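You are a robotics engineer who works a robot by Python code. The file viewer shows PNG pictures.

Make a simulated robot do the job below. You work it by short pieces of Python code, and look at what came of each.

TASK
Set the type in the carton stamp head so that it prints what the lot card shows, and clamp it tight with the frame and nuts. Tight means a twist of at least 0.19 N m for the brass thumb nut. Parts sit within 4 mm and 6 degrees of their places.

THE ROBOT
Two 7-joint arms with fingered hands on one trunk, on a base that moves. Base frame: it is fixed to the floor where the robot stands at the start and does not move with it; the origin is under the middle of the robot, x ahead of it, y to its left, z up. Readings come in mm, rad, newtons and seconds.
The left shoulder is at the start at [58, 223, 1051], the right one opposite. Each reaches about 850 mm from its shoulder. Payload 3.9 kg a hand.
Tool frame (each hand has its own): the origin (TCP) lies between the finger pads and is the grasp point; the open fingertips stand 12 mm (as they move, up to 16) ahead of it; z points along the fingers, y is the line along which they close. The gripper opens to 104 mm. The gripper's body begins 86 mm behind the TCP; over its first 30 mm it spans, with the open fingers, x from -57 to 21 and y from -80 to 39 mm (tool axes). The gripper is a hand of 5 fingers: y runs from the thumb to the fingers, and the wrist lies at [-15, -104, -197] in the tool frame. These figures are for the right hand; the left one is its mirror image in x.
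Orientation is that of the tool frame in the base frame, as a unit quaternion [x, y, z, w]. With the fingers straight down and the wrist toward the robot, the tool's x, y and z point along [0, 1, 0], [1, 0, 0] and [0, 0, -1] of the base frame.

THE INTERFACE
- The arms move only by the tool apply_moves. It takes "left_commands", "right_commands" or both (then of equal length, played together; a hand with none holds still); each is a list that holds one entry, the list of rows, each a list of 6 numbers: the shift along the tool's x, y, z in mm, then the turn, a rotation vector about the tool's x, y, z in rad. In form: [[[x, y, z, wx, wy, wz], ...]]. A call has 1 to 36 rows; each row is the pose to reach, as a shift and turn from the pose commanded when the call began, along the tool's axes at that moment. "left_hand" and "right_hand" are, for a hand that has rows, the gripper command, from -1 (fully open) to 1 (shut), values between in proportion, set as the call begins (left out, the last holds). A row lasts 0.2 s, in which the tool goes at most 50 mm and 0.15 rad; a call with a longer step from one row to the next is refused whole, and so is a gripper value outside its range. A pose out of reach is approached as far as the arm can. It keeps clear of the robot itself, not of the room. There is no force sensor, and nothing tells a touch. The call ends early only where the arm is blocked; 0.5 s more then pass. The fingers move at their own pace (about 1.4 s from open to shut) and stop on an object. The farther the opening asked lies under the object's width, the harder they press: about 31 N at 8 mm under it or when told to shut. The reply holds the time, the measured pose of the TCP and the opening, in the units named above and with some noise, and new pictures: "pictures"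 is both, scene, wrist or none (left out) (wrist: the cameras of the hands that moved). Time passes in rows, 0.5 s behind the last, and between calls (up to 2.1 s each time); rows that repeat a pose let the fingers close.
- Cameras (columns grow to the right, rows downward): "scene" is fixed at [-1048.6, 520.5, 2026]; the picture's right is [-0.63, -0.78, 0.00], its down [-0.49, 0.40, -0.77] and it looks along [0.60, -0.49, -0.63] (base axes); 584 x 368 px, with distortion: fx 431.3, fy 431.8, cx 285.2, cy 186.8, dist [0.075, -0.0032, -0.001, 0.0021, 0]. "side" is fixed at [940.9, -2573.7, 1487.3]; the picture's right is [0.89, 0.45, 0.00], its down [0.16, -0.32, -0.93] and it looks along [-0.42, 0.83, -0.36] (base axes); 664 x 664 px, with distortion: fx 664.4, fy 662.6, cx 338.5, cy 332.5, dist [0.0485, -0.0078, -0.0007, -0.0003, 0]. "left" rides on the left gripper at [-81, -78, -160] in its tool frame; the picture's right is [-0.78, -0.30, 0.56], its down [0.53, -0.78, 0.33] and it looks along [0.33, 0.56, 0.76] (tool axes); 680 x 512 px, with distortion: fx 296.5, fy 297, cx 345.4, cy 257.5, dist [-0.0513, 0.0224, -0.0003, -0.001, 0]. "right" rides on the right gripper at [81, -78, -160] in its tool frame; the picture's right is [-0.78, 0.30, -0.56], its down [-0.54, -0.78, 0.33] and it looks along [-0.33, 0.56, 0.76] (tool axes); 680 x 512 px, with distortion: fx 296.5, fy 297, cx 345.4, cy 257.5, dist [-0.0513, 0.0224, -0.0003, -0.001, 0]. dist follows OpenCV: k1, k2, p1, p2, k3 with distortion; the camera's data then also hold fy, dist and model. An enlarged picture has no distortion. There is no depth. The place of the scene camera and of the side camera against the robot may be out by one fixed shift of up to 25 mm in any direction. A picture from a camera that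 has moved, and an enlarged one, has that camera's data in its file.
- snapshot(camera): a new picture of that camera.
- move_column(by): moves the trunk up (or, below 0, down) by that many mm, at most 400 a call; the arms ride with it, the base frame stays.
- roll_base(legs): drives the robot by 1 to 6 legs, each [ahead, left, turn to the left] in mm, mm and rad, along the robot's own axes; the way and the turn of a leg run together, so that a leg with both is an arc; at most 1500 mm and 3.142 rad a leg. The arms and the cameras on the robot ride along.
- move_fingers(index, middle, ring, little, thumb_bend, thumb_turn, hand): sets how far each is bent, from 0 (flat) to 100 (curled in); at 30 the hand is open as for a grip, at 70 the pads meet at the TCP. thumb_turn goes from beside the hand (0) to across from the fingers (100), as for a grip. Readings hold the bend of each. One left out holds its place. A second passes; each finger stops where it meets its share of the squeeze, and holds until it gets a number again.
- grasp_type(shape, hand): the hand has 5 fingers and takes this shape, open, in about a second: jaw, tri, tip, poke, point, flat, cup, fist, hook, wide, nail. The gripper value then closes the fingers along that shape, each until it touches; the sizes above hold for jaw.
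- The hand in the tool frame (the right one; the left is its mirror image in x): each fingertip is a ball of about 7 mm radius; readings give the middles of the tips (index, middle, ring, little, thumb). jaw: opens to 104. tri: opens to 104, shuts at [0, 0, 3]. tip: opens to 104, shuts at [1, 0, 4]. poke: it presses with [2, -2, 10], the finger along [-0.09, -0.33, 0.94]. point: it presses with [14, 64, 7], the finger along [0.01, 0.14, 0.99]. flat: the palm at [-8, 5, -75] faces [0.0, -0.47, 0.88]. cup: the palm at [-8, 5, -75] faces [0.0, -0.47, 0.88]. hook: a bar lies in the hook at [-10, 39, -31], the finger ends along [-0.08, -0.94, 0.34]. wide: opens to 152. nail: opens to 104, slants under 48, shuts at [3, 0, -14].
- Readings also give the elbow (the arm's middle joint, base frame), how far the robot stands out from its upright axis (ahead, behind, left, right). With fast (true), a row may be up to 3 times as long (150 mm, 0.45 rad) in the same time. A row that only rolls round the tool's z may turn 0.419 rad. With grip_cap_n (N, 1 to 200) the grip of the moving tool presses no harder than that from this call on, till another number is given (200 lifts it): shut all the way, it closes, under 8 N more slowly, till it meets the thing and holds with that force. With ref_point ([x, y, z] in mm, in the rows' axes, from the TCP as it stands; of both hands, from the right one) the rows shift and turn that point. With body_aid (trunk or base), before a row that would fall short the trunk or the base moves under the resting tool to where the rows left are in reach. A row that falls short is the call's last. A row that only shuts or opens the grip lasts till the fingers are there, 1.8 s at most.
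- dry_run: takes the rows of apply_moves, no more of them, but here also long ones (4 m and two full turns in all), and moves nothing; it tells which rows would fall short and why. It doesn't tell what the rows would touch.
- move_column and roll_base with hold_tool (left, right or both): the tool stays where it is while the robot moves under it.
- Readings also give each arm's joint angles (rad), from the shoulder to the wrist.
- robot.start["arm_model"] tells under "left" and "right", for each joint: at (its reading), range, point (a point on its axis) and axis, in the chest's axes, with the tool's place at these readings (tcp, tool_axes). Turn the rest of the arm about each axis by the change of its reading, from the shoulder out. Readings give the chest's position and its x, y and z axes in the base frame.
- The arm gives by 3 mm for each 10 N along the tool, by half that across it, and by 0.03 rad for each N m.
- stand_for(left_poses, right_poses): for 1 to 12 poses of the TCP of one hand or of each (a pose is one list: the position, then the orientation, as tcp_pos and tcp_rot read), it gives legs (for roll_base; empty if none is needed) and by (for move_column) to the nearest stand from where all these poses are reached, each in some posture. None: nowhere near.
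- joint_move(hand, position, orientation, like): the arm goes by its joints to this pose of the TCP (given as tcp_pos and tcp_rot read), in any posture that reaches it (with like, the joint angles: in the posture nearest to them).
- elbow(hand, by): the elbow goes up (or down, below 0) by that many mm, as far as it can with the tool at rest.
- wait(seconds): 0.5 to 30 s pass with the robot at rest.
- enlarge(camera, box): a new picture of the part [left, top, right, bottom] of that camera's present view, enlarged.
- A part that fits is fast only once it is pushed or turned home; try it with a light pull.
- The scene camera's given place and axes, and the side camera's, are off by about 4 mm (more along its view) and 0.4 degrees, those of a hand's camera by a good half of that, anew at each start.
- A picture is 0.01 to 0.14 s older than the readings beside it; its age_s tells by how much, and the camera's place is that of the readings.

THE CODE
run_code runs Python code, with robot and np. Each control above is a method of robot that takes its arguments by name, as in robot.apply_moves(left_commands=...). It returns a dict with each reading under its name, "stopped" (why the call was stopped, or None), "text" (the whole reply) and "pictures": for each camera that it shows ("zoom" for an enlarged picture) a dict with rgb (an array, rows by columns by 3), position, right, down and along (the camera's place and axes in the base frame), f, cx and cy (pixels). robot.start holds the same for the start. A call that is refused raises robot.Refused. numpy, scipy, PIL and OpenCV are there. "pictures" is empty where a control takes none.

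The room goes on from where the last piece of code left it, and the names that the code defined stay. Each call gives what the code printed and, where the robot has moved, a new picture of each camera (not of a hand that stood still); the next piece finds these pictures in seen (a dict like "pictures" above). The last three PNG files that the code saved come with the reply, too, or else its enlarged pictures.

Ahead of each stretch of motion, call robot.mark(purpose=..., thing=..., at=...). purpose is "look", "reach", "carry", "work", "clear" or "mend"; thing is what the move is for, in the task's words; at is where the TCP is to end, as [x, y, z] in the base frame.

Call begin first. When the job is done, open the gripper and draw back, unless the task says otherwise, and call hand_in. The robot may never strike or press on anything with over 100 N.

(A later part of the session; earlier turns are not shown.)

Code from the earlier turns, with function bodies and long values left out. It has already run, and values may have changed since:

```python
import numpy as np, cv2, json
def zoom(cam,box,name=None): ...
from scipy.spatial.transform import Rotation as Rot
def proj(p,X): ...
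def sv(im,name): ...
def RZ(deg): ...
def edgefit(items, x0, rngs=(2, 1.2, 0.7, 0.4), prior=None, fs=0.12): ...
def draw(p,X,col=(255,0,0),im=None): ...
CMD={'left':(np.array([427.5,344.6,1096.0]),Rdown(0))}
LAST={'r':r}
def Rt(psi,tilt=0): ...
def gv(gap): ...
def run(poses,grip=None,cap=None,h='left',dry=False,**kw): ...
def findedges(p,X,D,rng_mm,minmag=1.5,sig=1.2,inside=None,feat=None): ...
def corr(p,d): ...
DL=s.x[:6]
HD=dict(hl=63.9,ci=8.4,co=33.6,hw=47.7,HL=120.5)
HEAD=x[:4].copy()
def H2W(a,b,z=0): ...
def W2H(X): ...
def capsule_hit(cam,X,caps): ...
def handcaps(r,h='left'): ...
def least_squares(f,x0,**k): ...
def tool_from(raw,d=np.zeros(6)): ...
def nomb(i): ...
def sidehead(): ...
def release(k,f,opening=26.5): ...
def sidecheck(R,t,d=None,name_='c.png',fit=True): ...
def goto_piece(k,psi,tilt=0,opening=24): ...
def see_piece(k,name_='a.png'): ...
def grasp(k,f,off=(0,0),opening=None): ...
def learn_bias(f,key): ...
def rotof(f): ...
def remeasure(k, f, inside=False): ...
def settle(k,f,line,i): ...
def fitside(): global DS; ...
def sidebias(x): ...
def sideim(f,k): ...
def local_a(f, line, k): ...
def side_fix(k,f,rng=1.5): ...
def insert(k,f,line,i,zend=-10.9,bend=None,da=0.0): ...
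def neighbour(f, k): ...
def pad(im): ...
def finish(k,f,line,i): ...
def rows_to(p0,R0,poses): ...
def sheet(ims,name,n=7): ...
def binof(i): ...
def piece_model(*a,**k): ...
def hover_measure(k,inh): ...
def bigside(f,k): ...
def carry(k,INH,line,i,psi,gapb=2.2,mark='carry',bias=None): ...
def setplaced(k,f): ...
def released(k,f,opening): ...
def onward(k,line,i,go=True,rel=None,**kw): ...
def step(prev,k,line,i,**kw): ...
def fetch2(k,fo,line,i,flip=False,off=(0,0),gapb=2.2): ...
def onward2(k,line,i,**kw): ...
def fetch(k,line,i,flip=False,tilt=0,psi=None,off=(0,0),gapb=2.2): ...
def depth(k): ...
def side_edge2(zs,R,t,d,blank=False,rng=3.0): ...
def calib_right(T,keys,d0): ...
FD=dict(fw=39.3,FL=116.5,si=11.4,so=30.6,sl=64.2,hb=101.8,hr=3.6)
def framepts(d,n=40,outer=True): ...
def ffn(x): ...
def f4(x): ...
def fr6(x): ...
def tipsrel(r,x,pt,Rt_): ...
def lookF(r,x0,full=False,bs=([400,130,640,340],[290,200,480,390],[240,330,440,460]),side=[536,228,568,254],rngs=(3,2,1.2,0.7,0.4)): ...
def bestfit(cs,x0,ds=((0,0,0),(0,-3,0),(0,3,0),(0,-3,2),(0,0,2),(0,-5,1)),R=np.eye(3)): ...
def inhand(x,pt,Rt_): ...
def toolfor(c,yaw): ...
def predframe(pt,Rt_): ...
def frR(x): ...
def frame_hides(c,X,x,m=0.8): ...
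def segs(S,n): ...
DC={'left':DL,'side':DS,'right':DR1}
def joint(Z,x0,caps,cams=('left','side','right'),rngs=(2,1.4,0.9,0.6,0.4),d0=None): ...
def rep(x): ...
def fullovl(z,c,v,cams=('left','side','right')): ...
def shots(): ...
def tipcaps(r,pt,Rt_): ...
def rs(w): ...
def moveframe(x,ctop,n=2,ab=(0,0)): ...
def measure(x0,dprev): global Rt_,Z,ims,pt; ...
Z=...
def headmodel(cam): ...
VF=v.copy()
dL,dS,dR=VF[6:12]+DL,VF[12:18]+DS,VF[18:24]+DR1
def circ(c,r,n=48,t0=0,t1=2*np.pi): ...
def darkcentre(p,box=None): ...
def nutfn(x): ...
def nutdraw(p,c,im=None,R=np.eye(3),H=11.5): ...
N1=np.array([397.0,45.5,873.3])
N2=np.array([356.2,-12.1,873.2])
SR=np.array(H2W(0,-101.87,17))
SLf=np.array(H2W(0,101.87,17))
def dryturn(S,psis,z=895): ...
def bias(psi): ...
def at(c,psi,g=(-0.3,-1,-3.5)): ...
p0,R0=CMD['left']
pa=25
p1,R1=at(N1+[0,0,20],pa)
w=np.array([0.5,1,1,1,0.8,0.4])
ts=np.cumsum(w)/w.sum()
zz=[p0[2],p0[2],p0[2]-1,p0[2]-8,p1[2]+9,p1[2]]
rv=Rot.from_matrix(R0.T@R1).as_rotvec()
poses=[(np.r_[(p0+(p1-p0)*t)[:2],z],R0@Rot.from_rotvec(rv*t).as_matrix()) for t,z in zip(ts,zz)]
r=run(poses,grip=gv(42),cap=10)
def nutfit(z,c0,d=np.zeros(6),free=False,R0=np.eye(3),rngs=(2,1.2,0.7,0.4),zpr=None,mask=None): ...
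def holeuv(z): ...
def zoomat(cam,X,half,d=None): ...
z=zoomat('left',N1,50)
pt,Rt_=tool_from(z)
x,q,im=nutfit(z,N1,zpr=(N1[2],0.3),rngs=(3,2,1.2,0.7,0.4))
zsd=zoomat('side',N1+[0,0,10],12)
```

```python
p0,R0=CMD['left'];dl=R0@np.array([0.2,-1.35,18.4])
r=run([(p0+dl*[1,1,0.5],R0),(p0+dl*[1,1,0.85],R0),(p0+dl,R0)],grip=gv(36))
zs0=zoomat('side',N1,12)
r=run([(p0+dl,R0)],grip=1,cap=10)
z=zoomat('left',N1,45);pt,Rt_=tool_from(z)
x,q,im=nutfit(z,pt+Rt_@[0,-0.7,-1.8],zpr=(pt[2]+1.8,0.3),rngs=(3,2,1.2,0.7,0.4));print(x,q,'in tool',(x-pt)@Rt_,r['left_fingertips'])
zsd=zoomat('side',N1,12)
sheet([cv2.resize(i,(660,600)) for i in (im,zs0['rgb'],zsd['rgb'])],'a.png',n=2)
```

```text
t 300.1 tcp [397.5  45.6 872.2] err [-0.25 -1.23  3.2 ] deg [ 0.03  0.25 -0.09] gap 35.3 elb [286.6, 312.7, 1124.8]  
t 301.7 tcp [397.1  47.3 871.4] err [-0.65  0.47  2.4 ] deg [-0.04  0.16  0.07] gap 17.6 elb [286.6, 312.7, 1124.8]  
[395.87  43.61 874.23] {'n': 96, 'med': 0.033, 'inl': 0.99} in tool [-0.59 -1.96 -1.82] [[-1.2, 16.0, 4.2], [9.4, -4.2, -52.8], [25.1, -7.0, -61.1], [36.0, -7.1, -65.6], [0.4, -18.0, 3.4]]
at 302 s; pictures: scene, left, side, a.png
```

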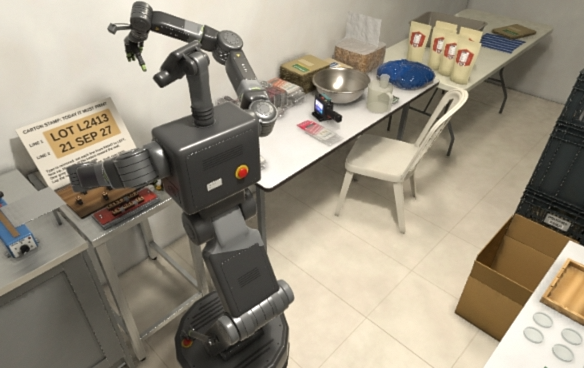

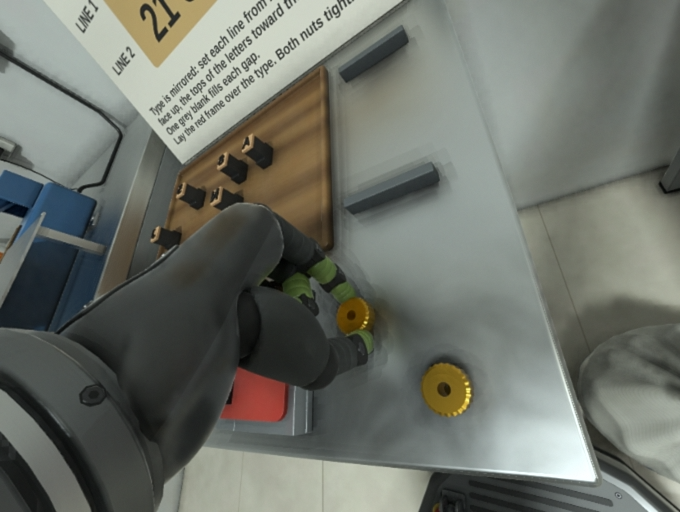

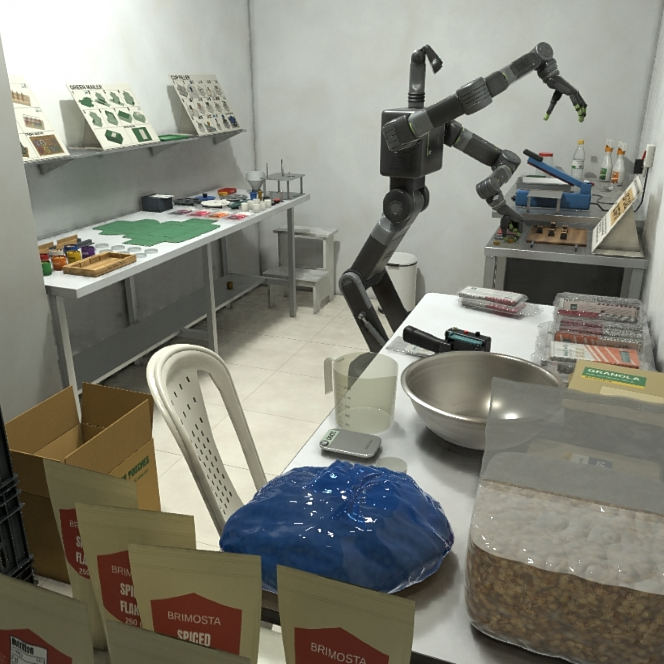

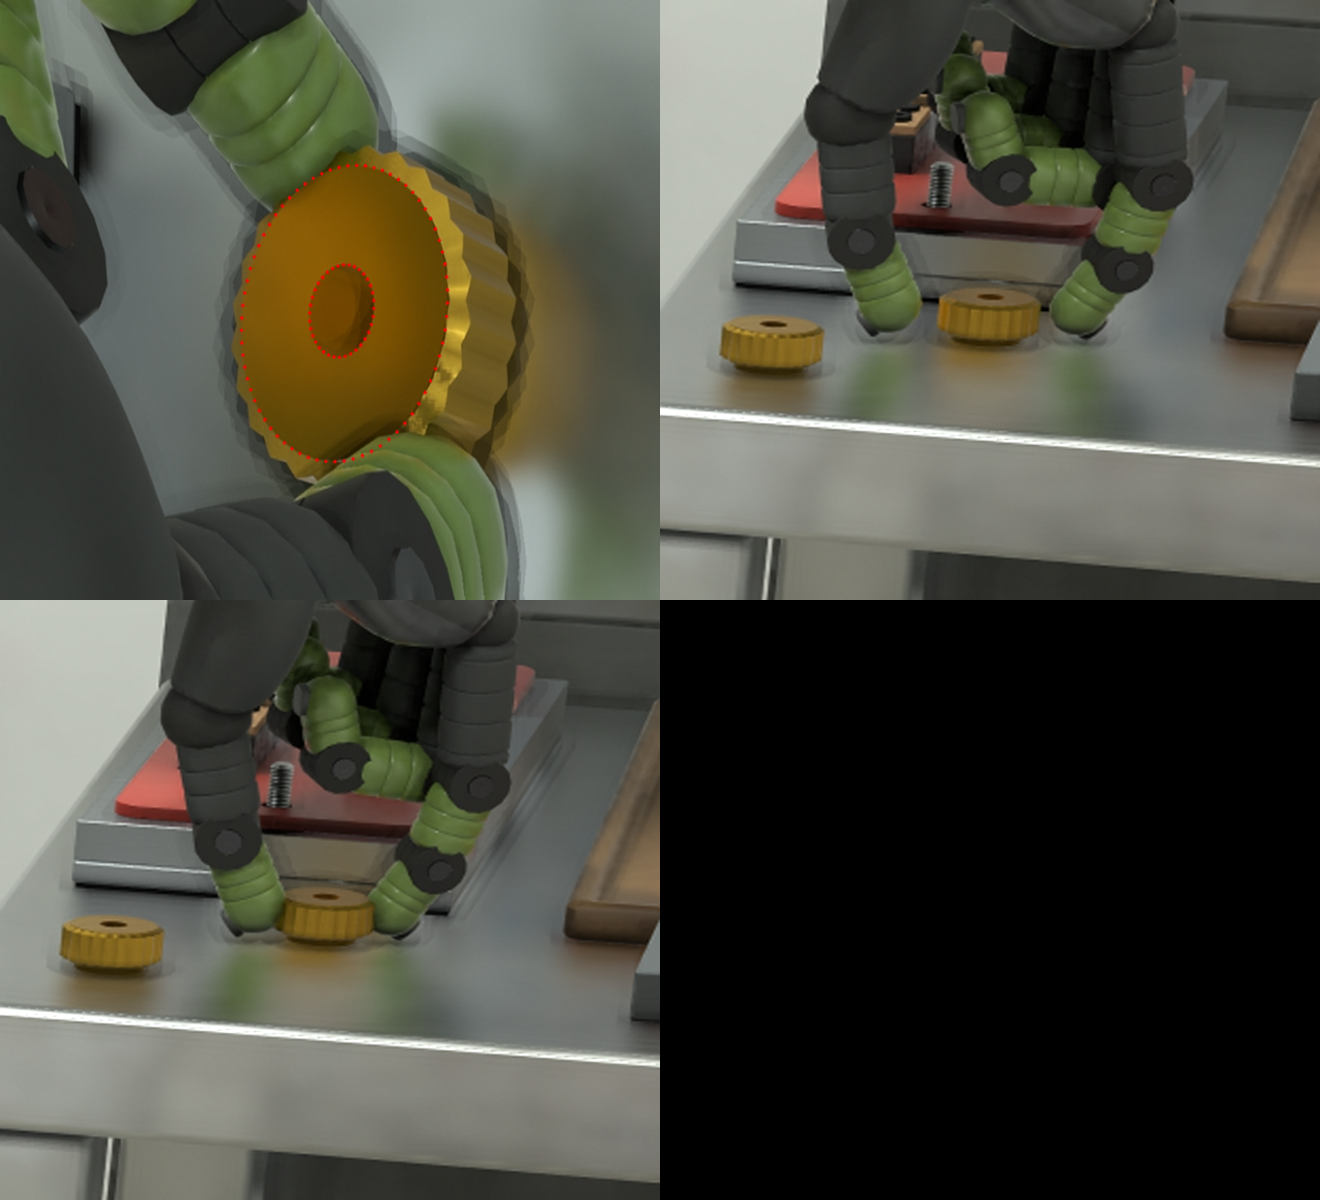

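```python
g=np.array([-0.6,-1.95,-1.8]);NH=11.7
robot.mark(purpose='carry',thing='brass thumb nut (right)',at=[369.7,99.9,908])
p0,R0=CMD['left'];pb=55
p1,R1=at(SR+[0,0,NH+3.5],pb,g)
fs=[0,0.02,0.15,0.42,0.72,0.93,1,1];zz=[p0[2]+5,p0[2]+18,p0[2]+33,p1[2]+5,p1[2]+6,p1[2]+4,p1[2]+1.5,p1[2]];ps=[25,27,33,40,47,53,55,55]
poses=[(np.r_[(p0+(p1-p0)*f)[:2],z_],Rt(a)) for f,z_,a in zip(fs,zz,ps)]
r=run(poses)
ZB=[(np.array(H2W(a+s,-58,12)),np.array(H2W(a+s,56,12)),10) for a in(21,-21) for s in(-3,3)]
def refmodel():
    hw,HL=HD['hw'],HD['HL'];S=[((hw,-HL,0),(hw,HL,0)),((-hw,-HL,0),(-hw,HL,0)),((-hw,-HL,0),(hw,-HL,0)),((-hw,HL,0),(hw,HL,0))]
    Pm,Dm=segs(S,1.0);R=RZ(HEAD[3]);return Pm@R.T+HEAD[:3],Dm@R.T
def viewfix(zs,r,stud,d0=None,rngs=(2,1.2,0.8,0.5),extra=()):
    # correct the hand camera's pose by the head's and the frame's outlines
    pt,Rt_=tool_from(zs[0]);caps=handcaps(r)+ZB+list(extra);d=np.zeros(6) if d0 is None else d0.copy()
    Xh,Dh=refmodel();Pf,Df,Nf=framepts(FD,80);k=(np.abs(np.abs(Pf[:,0])-FD['fw'])<1e-6)|(np.abs(np.abs(Pf[:,1])-FD['FL'])<1e-6);Pf,Df,Nf=Pf[k],Df[k],Nf[k];R=frR(VF)
    for rg in rngs:
        O=[]
        for z in zs:
            p=corr(z,DL+d);h,w=z['rgb'].shape[:2];Xf=Pf@R.T+VF[:3];top=((p['position']-Xf)*(Nf@R.T)).sum(1)>0
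            Xf[~top,2]-=4
            k0=~frame_hides(p['position'],Xh,VF)
            X=np.r_[Xh[k0],Xf];D=np.r_[Dh[k0],Df@R.T];uv=proj(p,X);k=((uv>6)&(uv<[w-6,h-6])).all(1)&((X-p['position'])@p['along']>20)
            X,D=X[k],D[k]
            if len(X)<5: continue
            k=~capsule_hit(p['position'],X,caps);X,D=X[k],D[k]
            if len(X)<5: continue
            e,n,ok,sc=findedges(p,X,D,rg,minmag=1.2);O.append((z,X[ok],e[ok],n[ok],sc))
        fs=max(0.1,rg*0.25)
        def rr(d): return np.concatenate([((proj(corr(z,DL+d),X)-e)*n).sum(1)/sc for z,X,e,n,sc in O])
        def res(d):
            r_=rr(d);return np.r_[np.sign(r_)*np.sqrt(np.log1p((r_/fs)**2))*fs/0.4,d/np.array([1,1,1,2,2,2])]
        d=least_squares(res,d).x
    r_=rr(d);return d,(len(r_),round(float((np.abs(r_)<0.2).mean()),2)),[draw(corr(z,DL+d),X,(0,255,0)) for z,X,e,n,sc in O]
zs=[zoom('left',b) for b in ([250,230,470,400],[250,340,470,510])]
d,q,ims=viewfix(zs,r,SR);print(d,q)
z=zoom('left',[310,282,400,350]);pt,Rt_=tool_from(z,d)
x,q,im=nutfit(z,pt+Rt_@g,d=d,free=True,zpr=(pt[2]+1.8,0.4));print(x,q,'in tool',(x[:3]-pt)@Rt_,'vs stud',x[:3]-SR)
zsd=zoom('side',[496,216,524,244]);ps_=corr(zsd,dS)
sheet([cv2.resize(i,(680,560)) for i in ims+[im,nutdraw(ps_,x[:3],H=NH)]],'a.png',n=2)
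```

```text
t 303.8 tcp [371.4 101.9 911.7] err [-0.04 -0.39  2.8 ] deg [ 0.03  0.11 -0.02] gap 18.2 elb [299.2, 322.2, 1156.6]  
[ 0.01  0.46  0.24 -0.45  0.25  1.22] (296, 0.74)
[370.51  99.87 912.64  -1.16   1.07] {'n': 99, 'med': 0.03, 'inl': 0.98} in tool [-0.82 -1.53 -1.69] vs stud [ 0.83  0.01 14.74]
at 304 s; pictures: scene, left, side, a.png
```

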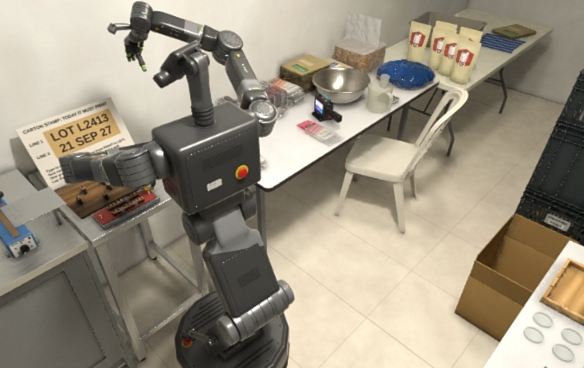

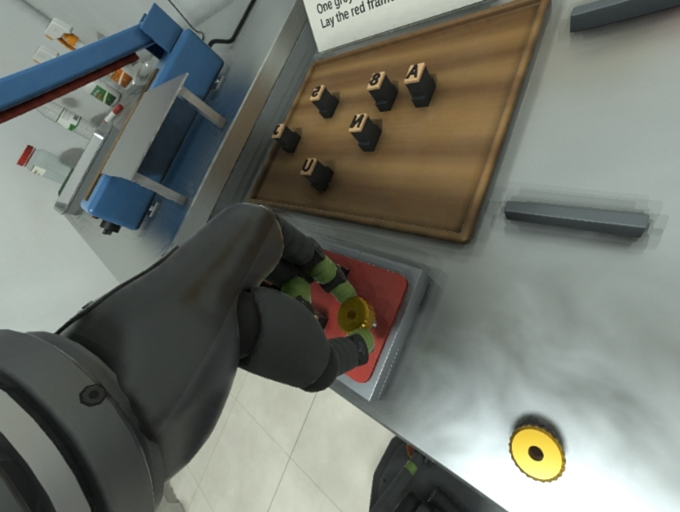

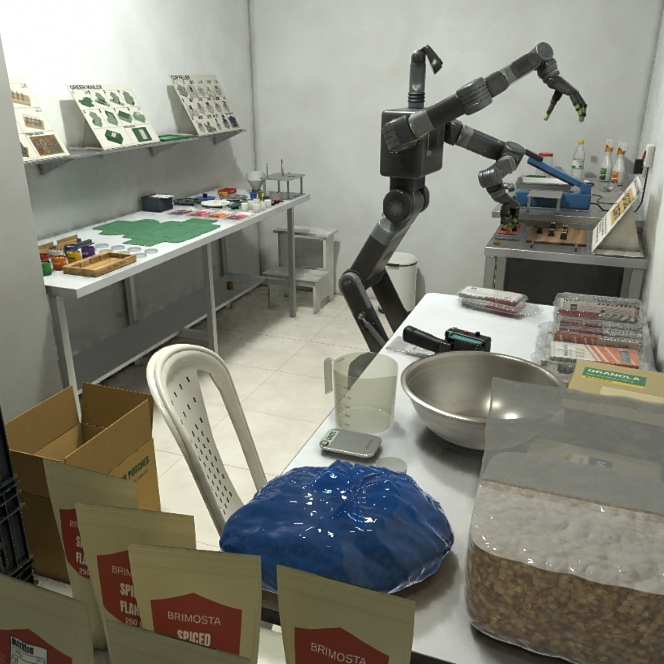

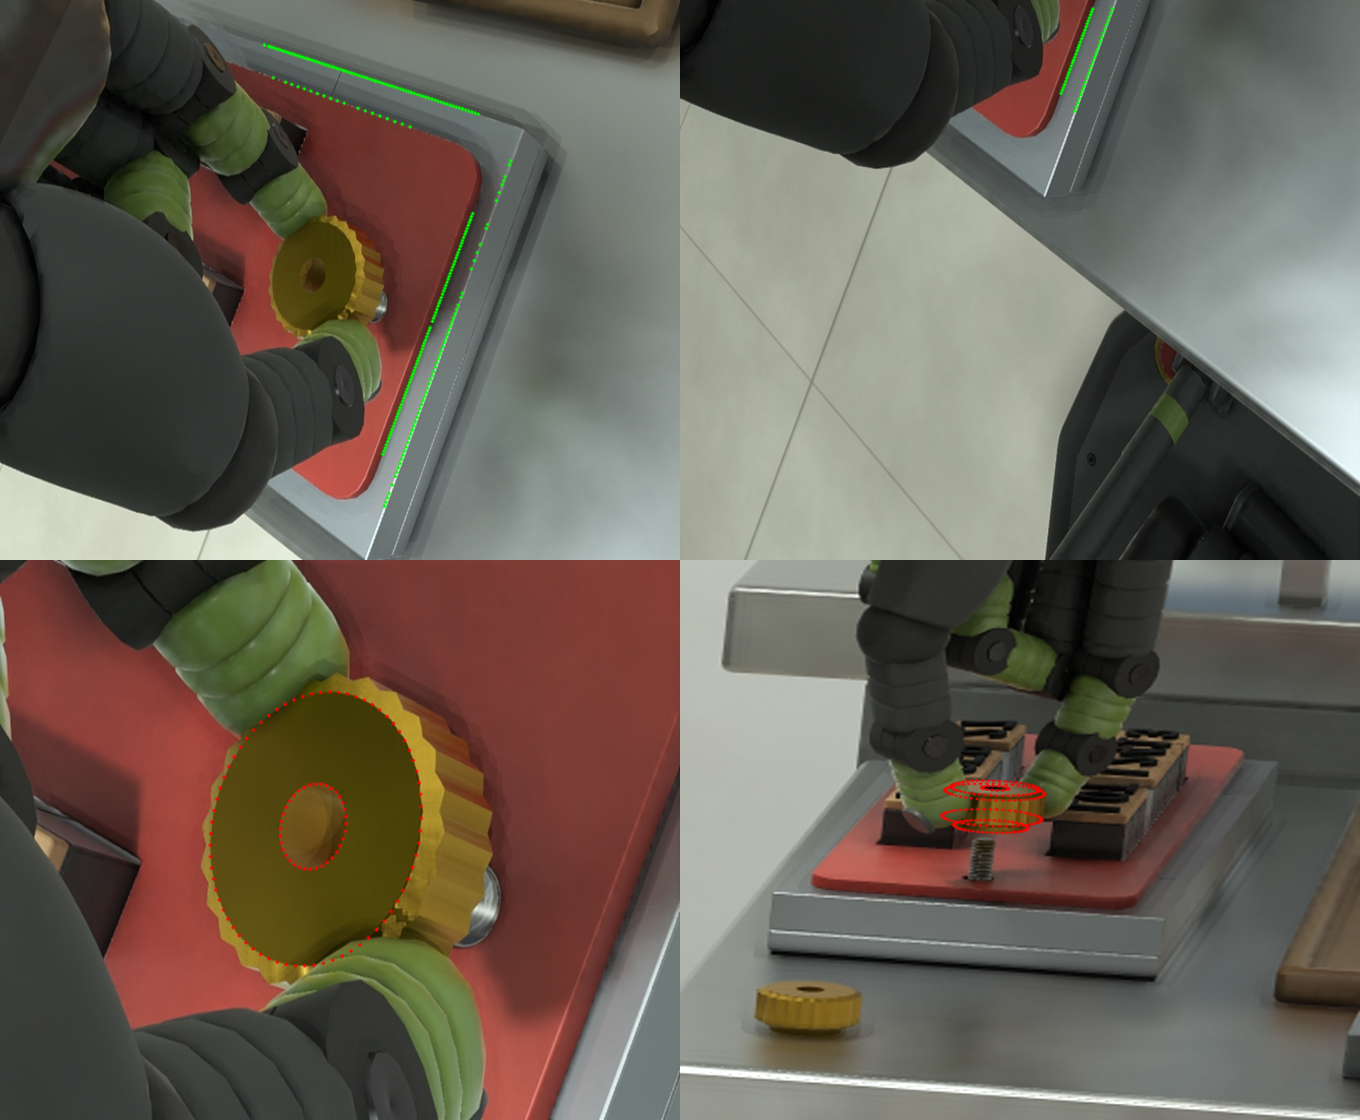

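```python
def crop(p,im,X,half,k=5):
    u,v=proj(p,np.array([X],float))[0].astype(int);return cv2.resize(im[max(0,v-half):v+half,max(0,u-half):u+half],(660,660),interpolation=cv2.INTER_CUBIC)
def bigdraw(p,X,half,marks):
    u,v=proj(p,np.array([X],float))[0];k=330/half
    M=np.array([[k,0,330-k*u],[0,k,330-k*v]]);im=cv2.warpAffine(p['rgb'],M,(660,660),flags=cv2.INTER_CUBIC)
    for Xs,col in marks:
        for a,b in (proj(p,Xs)-[u,v])*k+330: cv2.circle(im,(int(a*8),int(b*8)),10,col,-1,cv2.LINE_AA,3)
    return im
def nutpts(c,R=np.eye(3)): return np.r_[circ([0,0,0],10.69,24)[0],circ([0,0,0],3.34,12)[0],circ([0,0,-9],12.3,24)[0],circ([0,0,-NH],9,24)[0]]@R.T+c
def studpts(S): return np.r_[circ(S,2.1,10)[0],circ(S-[0,0,1],3,12)[0],circ(S-[0,0,12.9],3,12)[0]]
zr=corr(zoom('right',[10,425,70,475]),dR)
sheet([bigdraw(ps_,SR+[0,0,3],90,[(nutpts(x[:3]),(255,0,0)),(studpts(SR),(0,255,255))]),bigdraw(ps_,SR+[0,0,3],90,[]),bigdraw(zr,SR,250,[(nutpts(x[:3]),(255,0,0)),(studpts(SR),(0,255,255))])],'a.png',n=2)
```

```text
at 304 s; pictures: a.png
```

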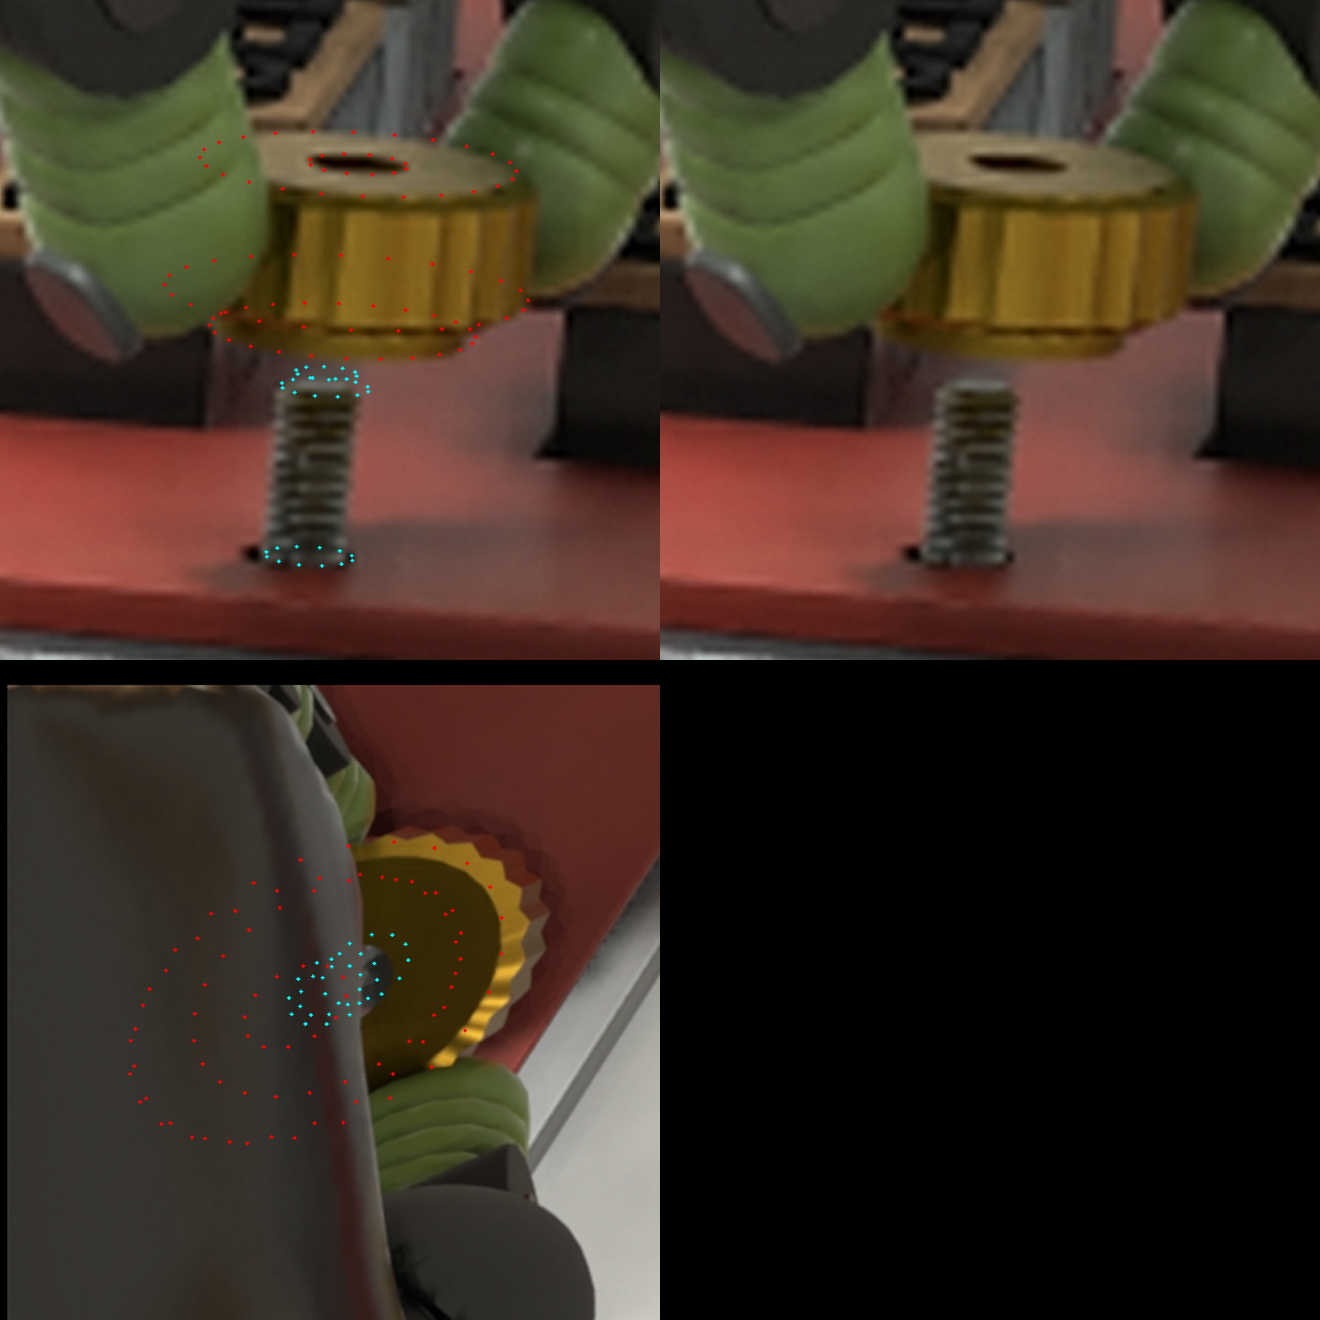

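```python
zr_=zoom('right',[0,400,110,500]);p=corr(zr_,dR);print(zr_['position'],zr_['along'],Z['right'][0]['position'],Z['right'][0]['along'])
Pf,Df,Nf=framepts(FD,40)
im=draw(p,Pf@frR(VF).T+VF[:3],(255,255,0));im=draw(p,refmodel()[0],(0,255,0),im);im=draw(p,nutpts(x[:3]),(255,0,0),im)
sv(im,'a.png');print(LAST['r']['text'])
```

```text
[ 476.6   39.2 1493.2] [ 0.56 -0.33 -0.76] [ 475.2   42.1 1495.5] [ 0.56 -0.33 -0.76]
time_s: 303.8
left_tcp_pos: [371.4, 101.9, 911.7]
left_tcp_rot: [0.301, 0.954, 0.0, -0.001]
left_finger_gap: 18.2
left_shape: tip
left_bend: [62.0, 100.0, 100.0, 100.0, 62.0, 100.0]
left_fingertips: [[-1.2, 16.0, 4.2], [7.4, -3.5, -58.0], [26.0, -3.9, -65.7], [36.7, -6.2, -70.4], [-0.7, -18.0, 2.7]]
left_joint angles: [1.201, 0.37, -1.735, 1.953, 0.789, -1.988, 2.55]
left_elbow: [299.2, 322.2, 1156.6]
right_tcp_pos: [554.8, -39.8, 1333.6]
right_tcp_rot: [0.706, 0.708, 0.0, -0.001]
right_finger_gap: 103.7
right_shape: jaw
right_bend: [30.0, 30.0, 30.0, 30.0, 30.0, 97.0]
right_fingertips: [[6.1, 58.5, 3.5], [-10.7, 59.1, 4.1], [-27.8, 58.1, -0.1], [-42.8, 57.5, -18.7], [0.2, -58.6, 2.3]]
right_joint angles: [1.998, 0.272, -1.393, 1.253, -1.806, 1.613, -2.183]
right_elbow: [296.5, -289.4, 1410.8]
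left joints allow a turn about the tool's z of: [2.094, -0.524]
trunk travel left (down, up): [-390.0, 2.0]
robot x, y, heading: [2.9, 3.2, -0.0]
stands out: [630.0, 301.0, 385.0, 365.0]
chest position: [-26.7, -0.2, 1275.7]
chest axes: [[1.0, 0.0, -0.0021], [0.0, 1.0, -0.0001], [0.0021, 0.0001, 1.0]]
at 304 s; pictures: a.png
```

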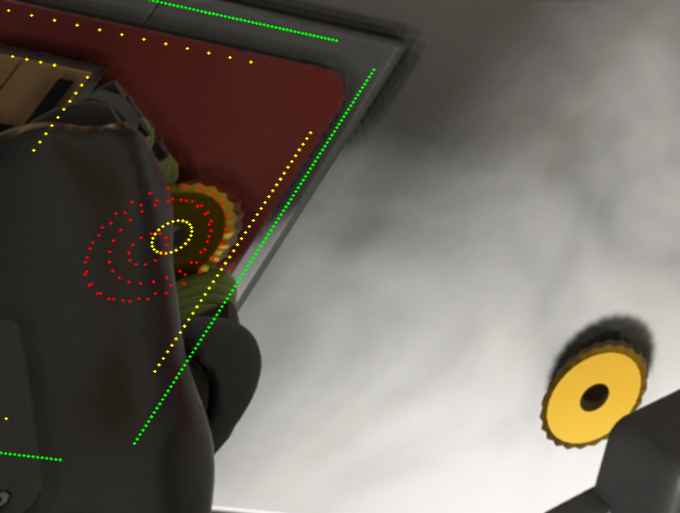

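```python
def rightfix(z,pts,init):
    # pts: world points and directions; init: [(X,uv)] rough matches
    def rs(w): return np.concatenate([proj(corr(z,dR+np.r_[0,0,0,w]),np.array([X],float))[0]-uv for X,uv in init]+[w[2:]*0.3])
    w=least_squares(rs,[0,0,0]).x;X,D=pts
    for rg in (1.0,0.6,0.4):
        e,n,ok,sc=findedges(corr(z,dR+np.r_[0,0,0,w]),X,D,rg,minmag=1.2)
        s=least_squares(lambda w:np.r_[(((proj(corr(z,dR+np.r_[0,0,0,w]),X)-e)*n).sum(1)/sc)[ok],w[2]*0.05],w,loss='cauchy',f_scale=0.12);w=s.x
    return dR+np.r_[0,0,0,w],(len(s.fun),(np.abs(s.fun)<0.2).mean())
R=frR(VF);P_,D_=segs([((-39.9,105,0),(-39.9,40,0)),((-30,115.8,0),(0,115.8,0)),((-30.6,64.5,0),(-30.6,48,0))],1.5)
X=P_@R.T+VF[:3];D=D_@R.T;A=circ(N2,10.69,48);X=np.r_[X,A[0]];D=np.r_[D,A[1]]
dr,q=rightfix(zr_,(X,D),[(N2,np.array([594,397.]))]);print(dr-dR,q)
p=corr(zr_,dr)
def fn(u): 
    A=circ([u[0],u[1],x[2]],10.69,60);k=proj(p,circ(x[:3],10.69,60)[0])[:,0]>175;return A[0][k],A[1][k]
u,q=edgefit([(p,fn)],x[:2],rngs=(2.5,1.5,0.8,0.4));print(u,q,u-SR[:2])
im=draw(p,X,(0,255,0));im=draw(p,fn(u)[0],(255,0,0),im);sv(cv2.resize(im,None,fx=1.8,fy=1.8),'a.png')
```

```text
[ 0.    0.    0.   -0.31 -5.37 -1.23] (163, np.float64(0.8773006134969326))
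[370.37  99.74] {'n': 26, 'med': 0.038, 'inl': 0.92} [ 0.69 -0.12]
at 304 s; pictures: a.png
```

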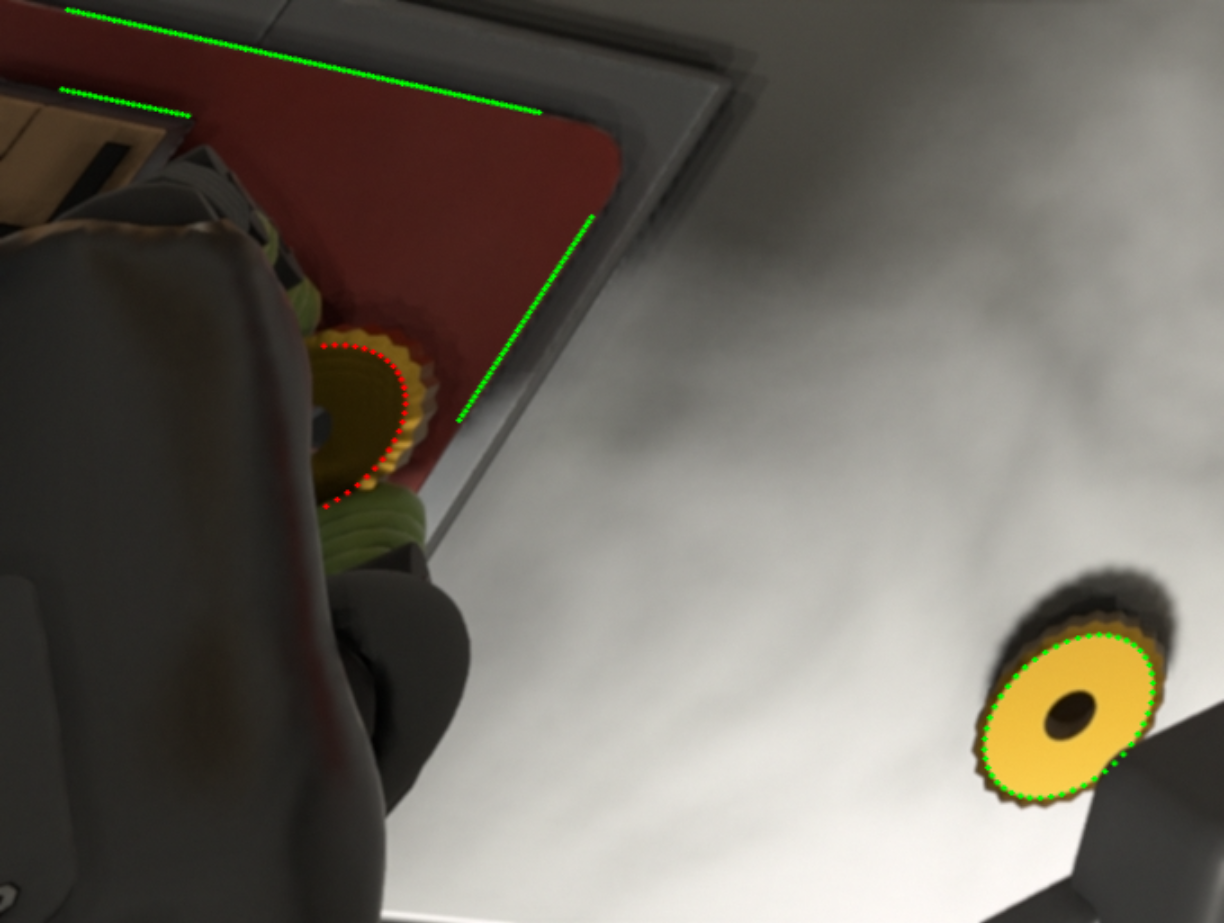

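```python
SR=np.array(H2W(-0.35,-101.87,16.3))
p0,R0=CMD['left'];c=np.r_[SR[:2]-[370.45,99.82],0];print(c)
r=run([(p0+c+[0,0,-1.5],R0),(p0+c+[0,0,-3.5],R0),(p0+c+[0,0,-5],R0),(p0+c+[0,0,-6.5],R0)])
def looknut(S,gz=None,side=None,d0=None,boxes=([250,230,470,400],[250,340,470,510]),ztop=None,name='a.png'):
    r=LAST['r'];zs=[zoom('left',b) for b in boxes]
    z=zoom('left',[310,282,400,350]);pt,Rt_=tool_from(z)
    c0=pt+Rt_@g
    d,q,ims=viewfix(zs,r,S,d0=d0,extra=[(c0,c0-[0,0,10],14)]);pt,Rt_=tool_from(z,d)
    best=None
    for dz in ((0,) if gz is None else gz):
        x,q2,im=nutfit(z,pt+Rt_@(g+[0,0,dz]),d=d,free=False,rngs=(2.5,1.5,0.8,0.4),zpr=((pt+Rt_@(g+[0,0,dz]))[2],1.5))
        if best is None or q2['n']*q2['inl']>best[0]: best=(q2['n']*q2['inl'],x,q2,im)
    _,x,q2,im=best
    print('view',d,q,'| nut',x,q2,'in tool',(x[:3]-pt)@Rt_,'vs stud',x[:3]-S,'tool-CMD',pt-CMD['left'][0])
    zsd=zoom('side',side or [496,216,524,244]);ps_=corr(zsd,dS)
    sheet([cv2.resize(i,(660,660)) for i in [ims[0],im]]+[bigdraw(ps_,S+[0,0,0],90,[(nutpts(x[:3]),(255,0,0)),(studpts(S),(0,255,255))]),cv2.resize(zsd['rgb'],(660,660))],name,n=2)
    return x,pt,Rt_,z,d,ps_
g=np.array([-0.8,-1.55,-1.7])
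x,pt,Rt_,z,d,ps_=looknut(SR)
```

```text
[-1.13  0.01  0.  ]
t 305.1 tcp [369.8 100.8 904.7] err [-0.51 -1.5   2.3 ] deg [ 0.03  0.11 -0.02] gap 18.2 elb [304.0, 318.0, 1169.6]  
view [-0.31  1.59  0.13 -1.52 -0.02  1.58] (241, 0.68) | nut [369.32  99.45 906.37] {'n': 96, 'med': 0.055, 'inl': 0.98} in tool [-0.74 -1.43 -1.53] vs stud [-0.   -0.37  9.17] tool-CMD [-0.77 -1.24  2.45]
at 305 s; pictures: scene, left, side, a.png
```

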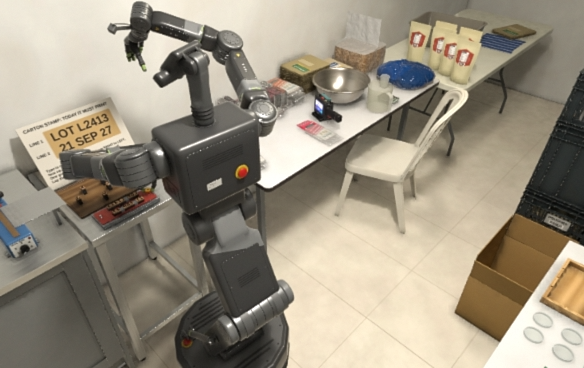

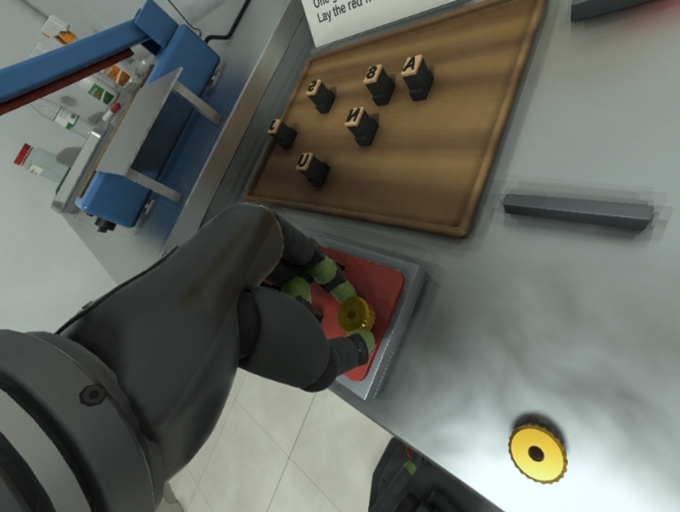

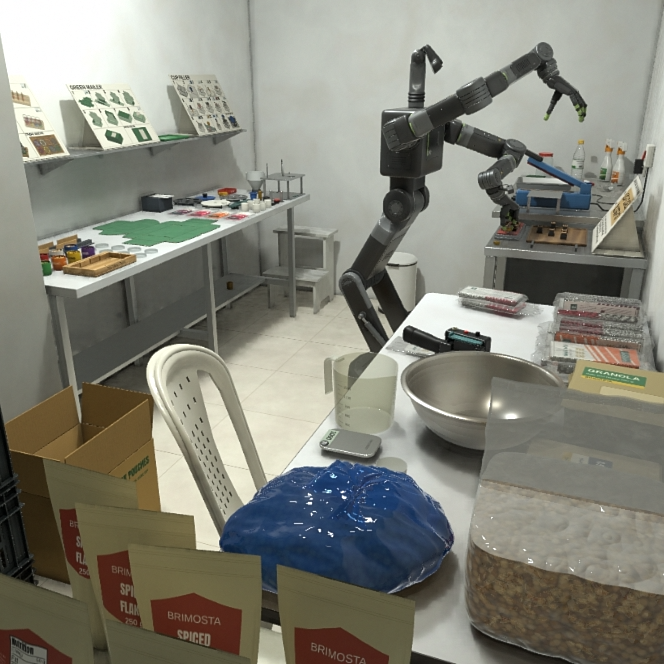

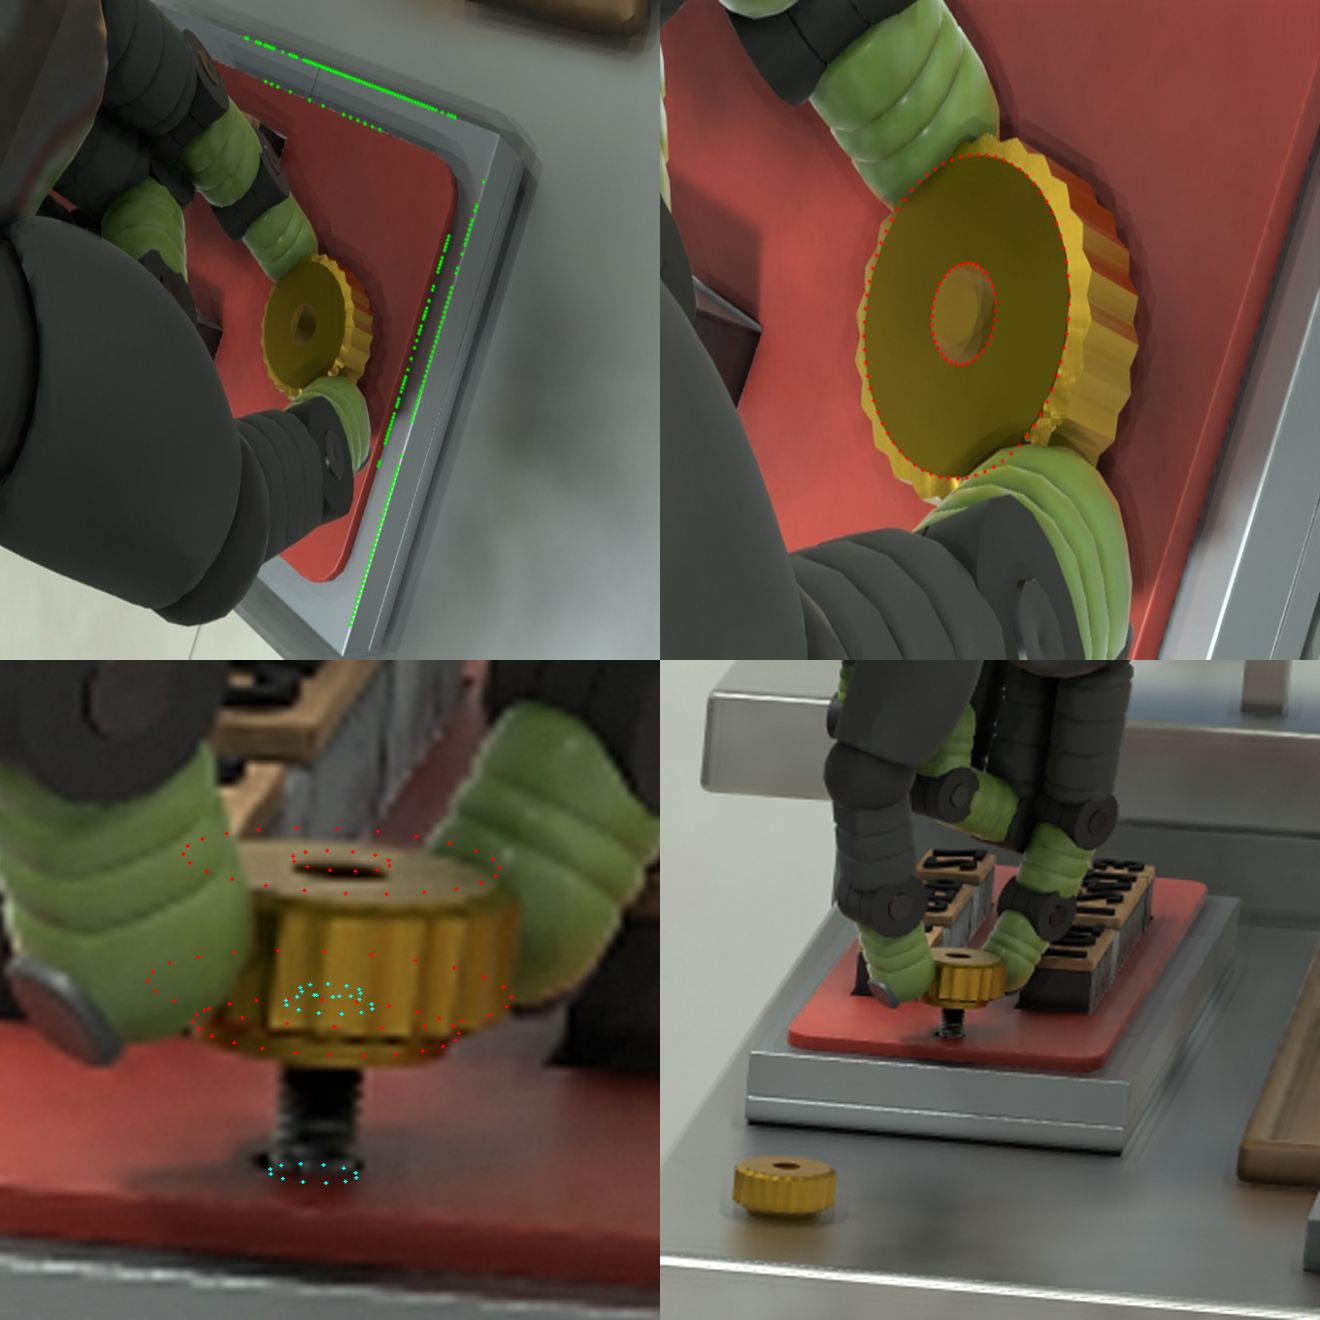

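```python
p0,R0=CMD['left'];c=np.array([0,0.3,0])
r=run([(p0+c+[0,0,-1.2],R0),(p0+c+[0,0,-2.5],R0)])
x,pt,Rt_,z,d,ps_=looknut(SR,gz=(0,-1.5))
def sidenut(ps_,c0,ret=False):
    # height of the nut from the dark hole in its top face, in the side picture
    u,v=proj(ps_,np.array([c0]))[0];im=ps_['rgb'].astype(float).sum(2);v0,u0=int(v)-14,int(u)-16
    W=im[v0:v0+29,u0:u0+33];from scipy.ndimage import uniform_filter
    s=uniform_filter(W,(3,17))*2-np.roll(uniform_filter(W,(2,17)),4,0)-np.roll(uniform_filter(W,(2,17)),-4,0);s[:4]=s[-4:]=0;s[:,:8]=s[:,-8:]=0
    j,i=np.unravel_index(s.argmin(),s.shape);vv,uu=v0+j,u0+i
    W=im[vv-4:vv+5,uu-16:uu+17];w=np.clip(np.percentile(W,70)*0.8-W,0,None);yy,xx=np.mgrid[-4:5,-16:17]
    uv=np.array([uu+(w*xx).sum()/w.sum(),vv+(w*yy).sum()/w.sum()])
    rt=np.array([ps_['right'][0],ps_['right'][1],0]);rt/=np.linalg.norm(rt)
    s=least_squares(lambda q:proj(ps_,np.array([c0+q[0]*rt+[0,0,q[1]]]))[0]-uv,[0,0]).x
    return round(float(c0[2]+s[1]),2),round(float(s[0]),2)
print(sidenut(ps_,np.r_[SR[:2],x[2]-0.5]))
```

```text
t 306.0 tcp [370.  101.9 901.5] err [-0.31 -0.7   1.6 ] deg [ 0.03  0.11 -0.02] gap 18.2 elb [305.0, 318.3, 1166.3]  
view [-0.85  0.2   0.52 -0.44 -0.59  0.59] (244, 0.66) | nut [368.89 100.96 902.98] {'n': 88, 'med': 0.062, 'inl': 0.94} in tool [-0.3  -1.01 -0.68] vs stud [-0.43  1.13  5.78] tool-CMD [-1.09 -0.64  2.4 ]
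(903.61, 0.06)
at 306 s; pictures: scene, side, a.png
```

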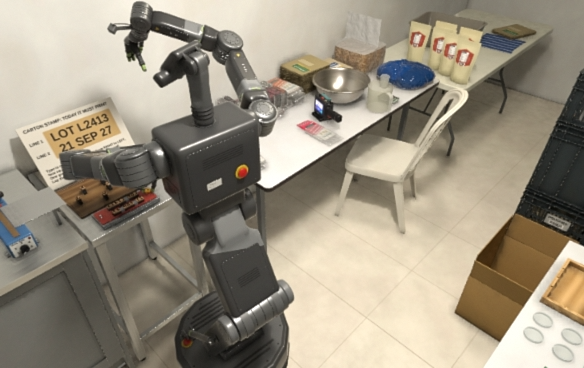

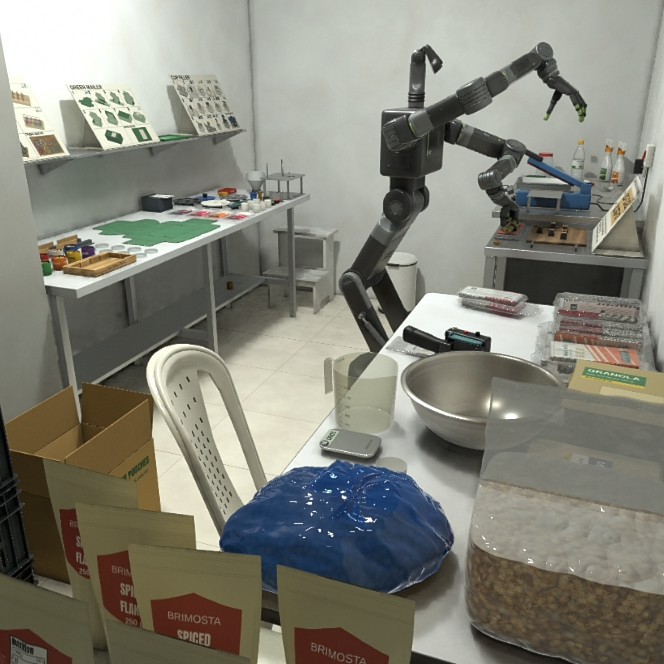

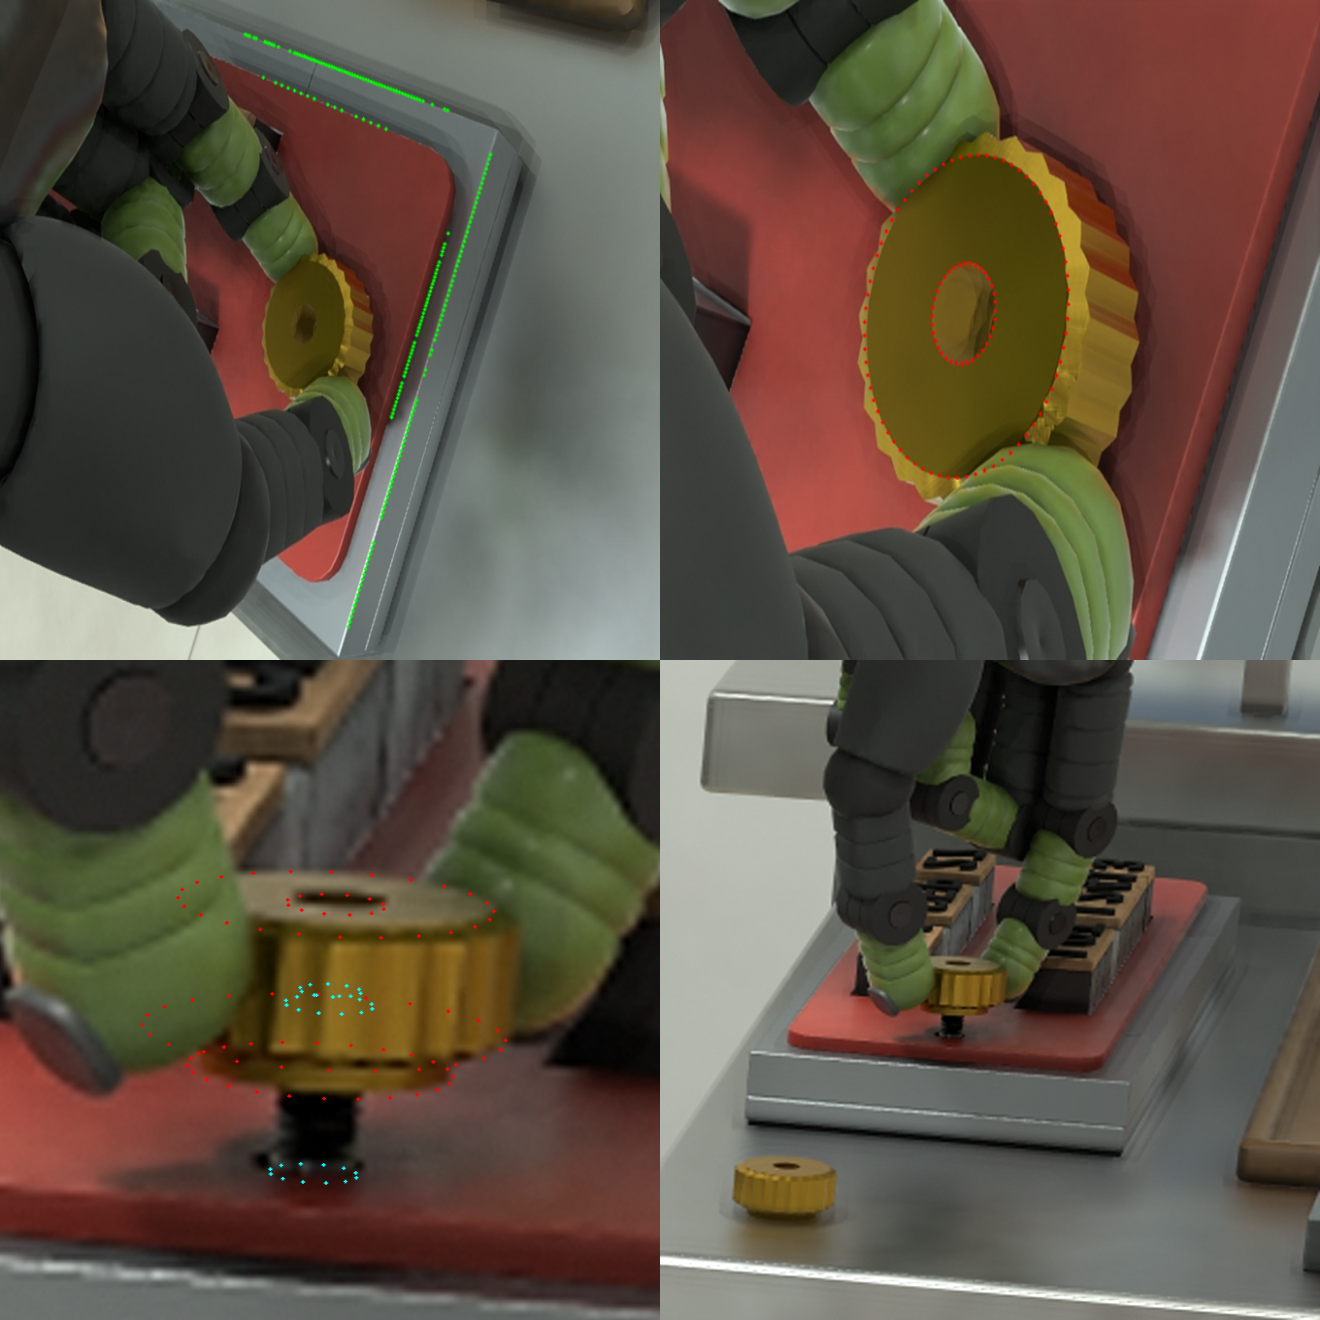

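```python
p0,R0=CMD['left']
r=run([(p0+[0,0,-1.5],R0),(p0+[0,0,-3],R0)])
x,pt,Rt_,z,d,ps_=looknut(SR,gz=(0,-1.5))
print(sidenut(ps_,np.r_[SR[:2],901.5]))
```

```text
t 306.6 tcp [370.3 100.9 900.2] err [-0.01 -1.7   3.3 ] deg [ 0.14  0.07 -0.02] gap 18.3 elb [303.9, 315.3, 1167.6]  
view [-1.01  0.88  0.21 -1.23 -0.83  0.47] (221, 0.84) | nut [369.54  98.81 901.47] {'n': 98, 'med': 0.037, 'inl': 0.98} in tool [-1.09 -2.26 -1.98] vs stud [ 0.22 -1.01  4.27] tool-CMD [-0.36 -1.31  2.59]
(900.61, 0.02)
at 307 s; pictures: scene, side, a.png
```

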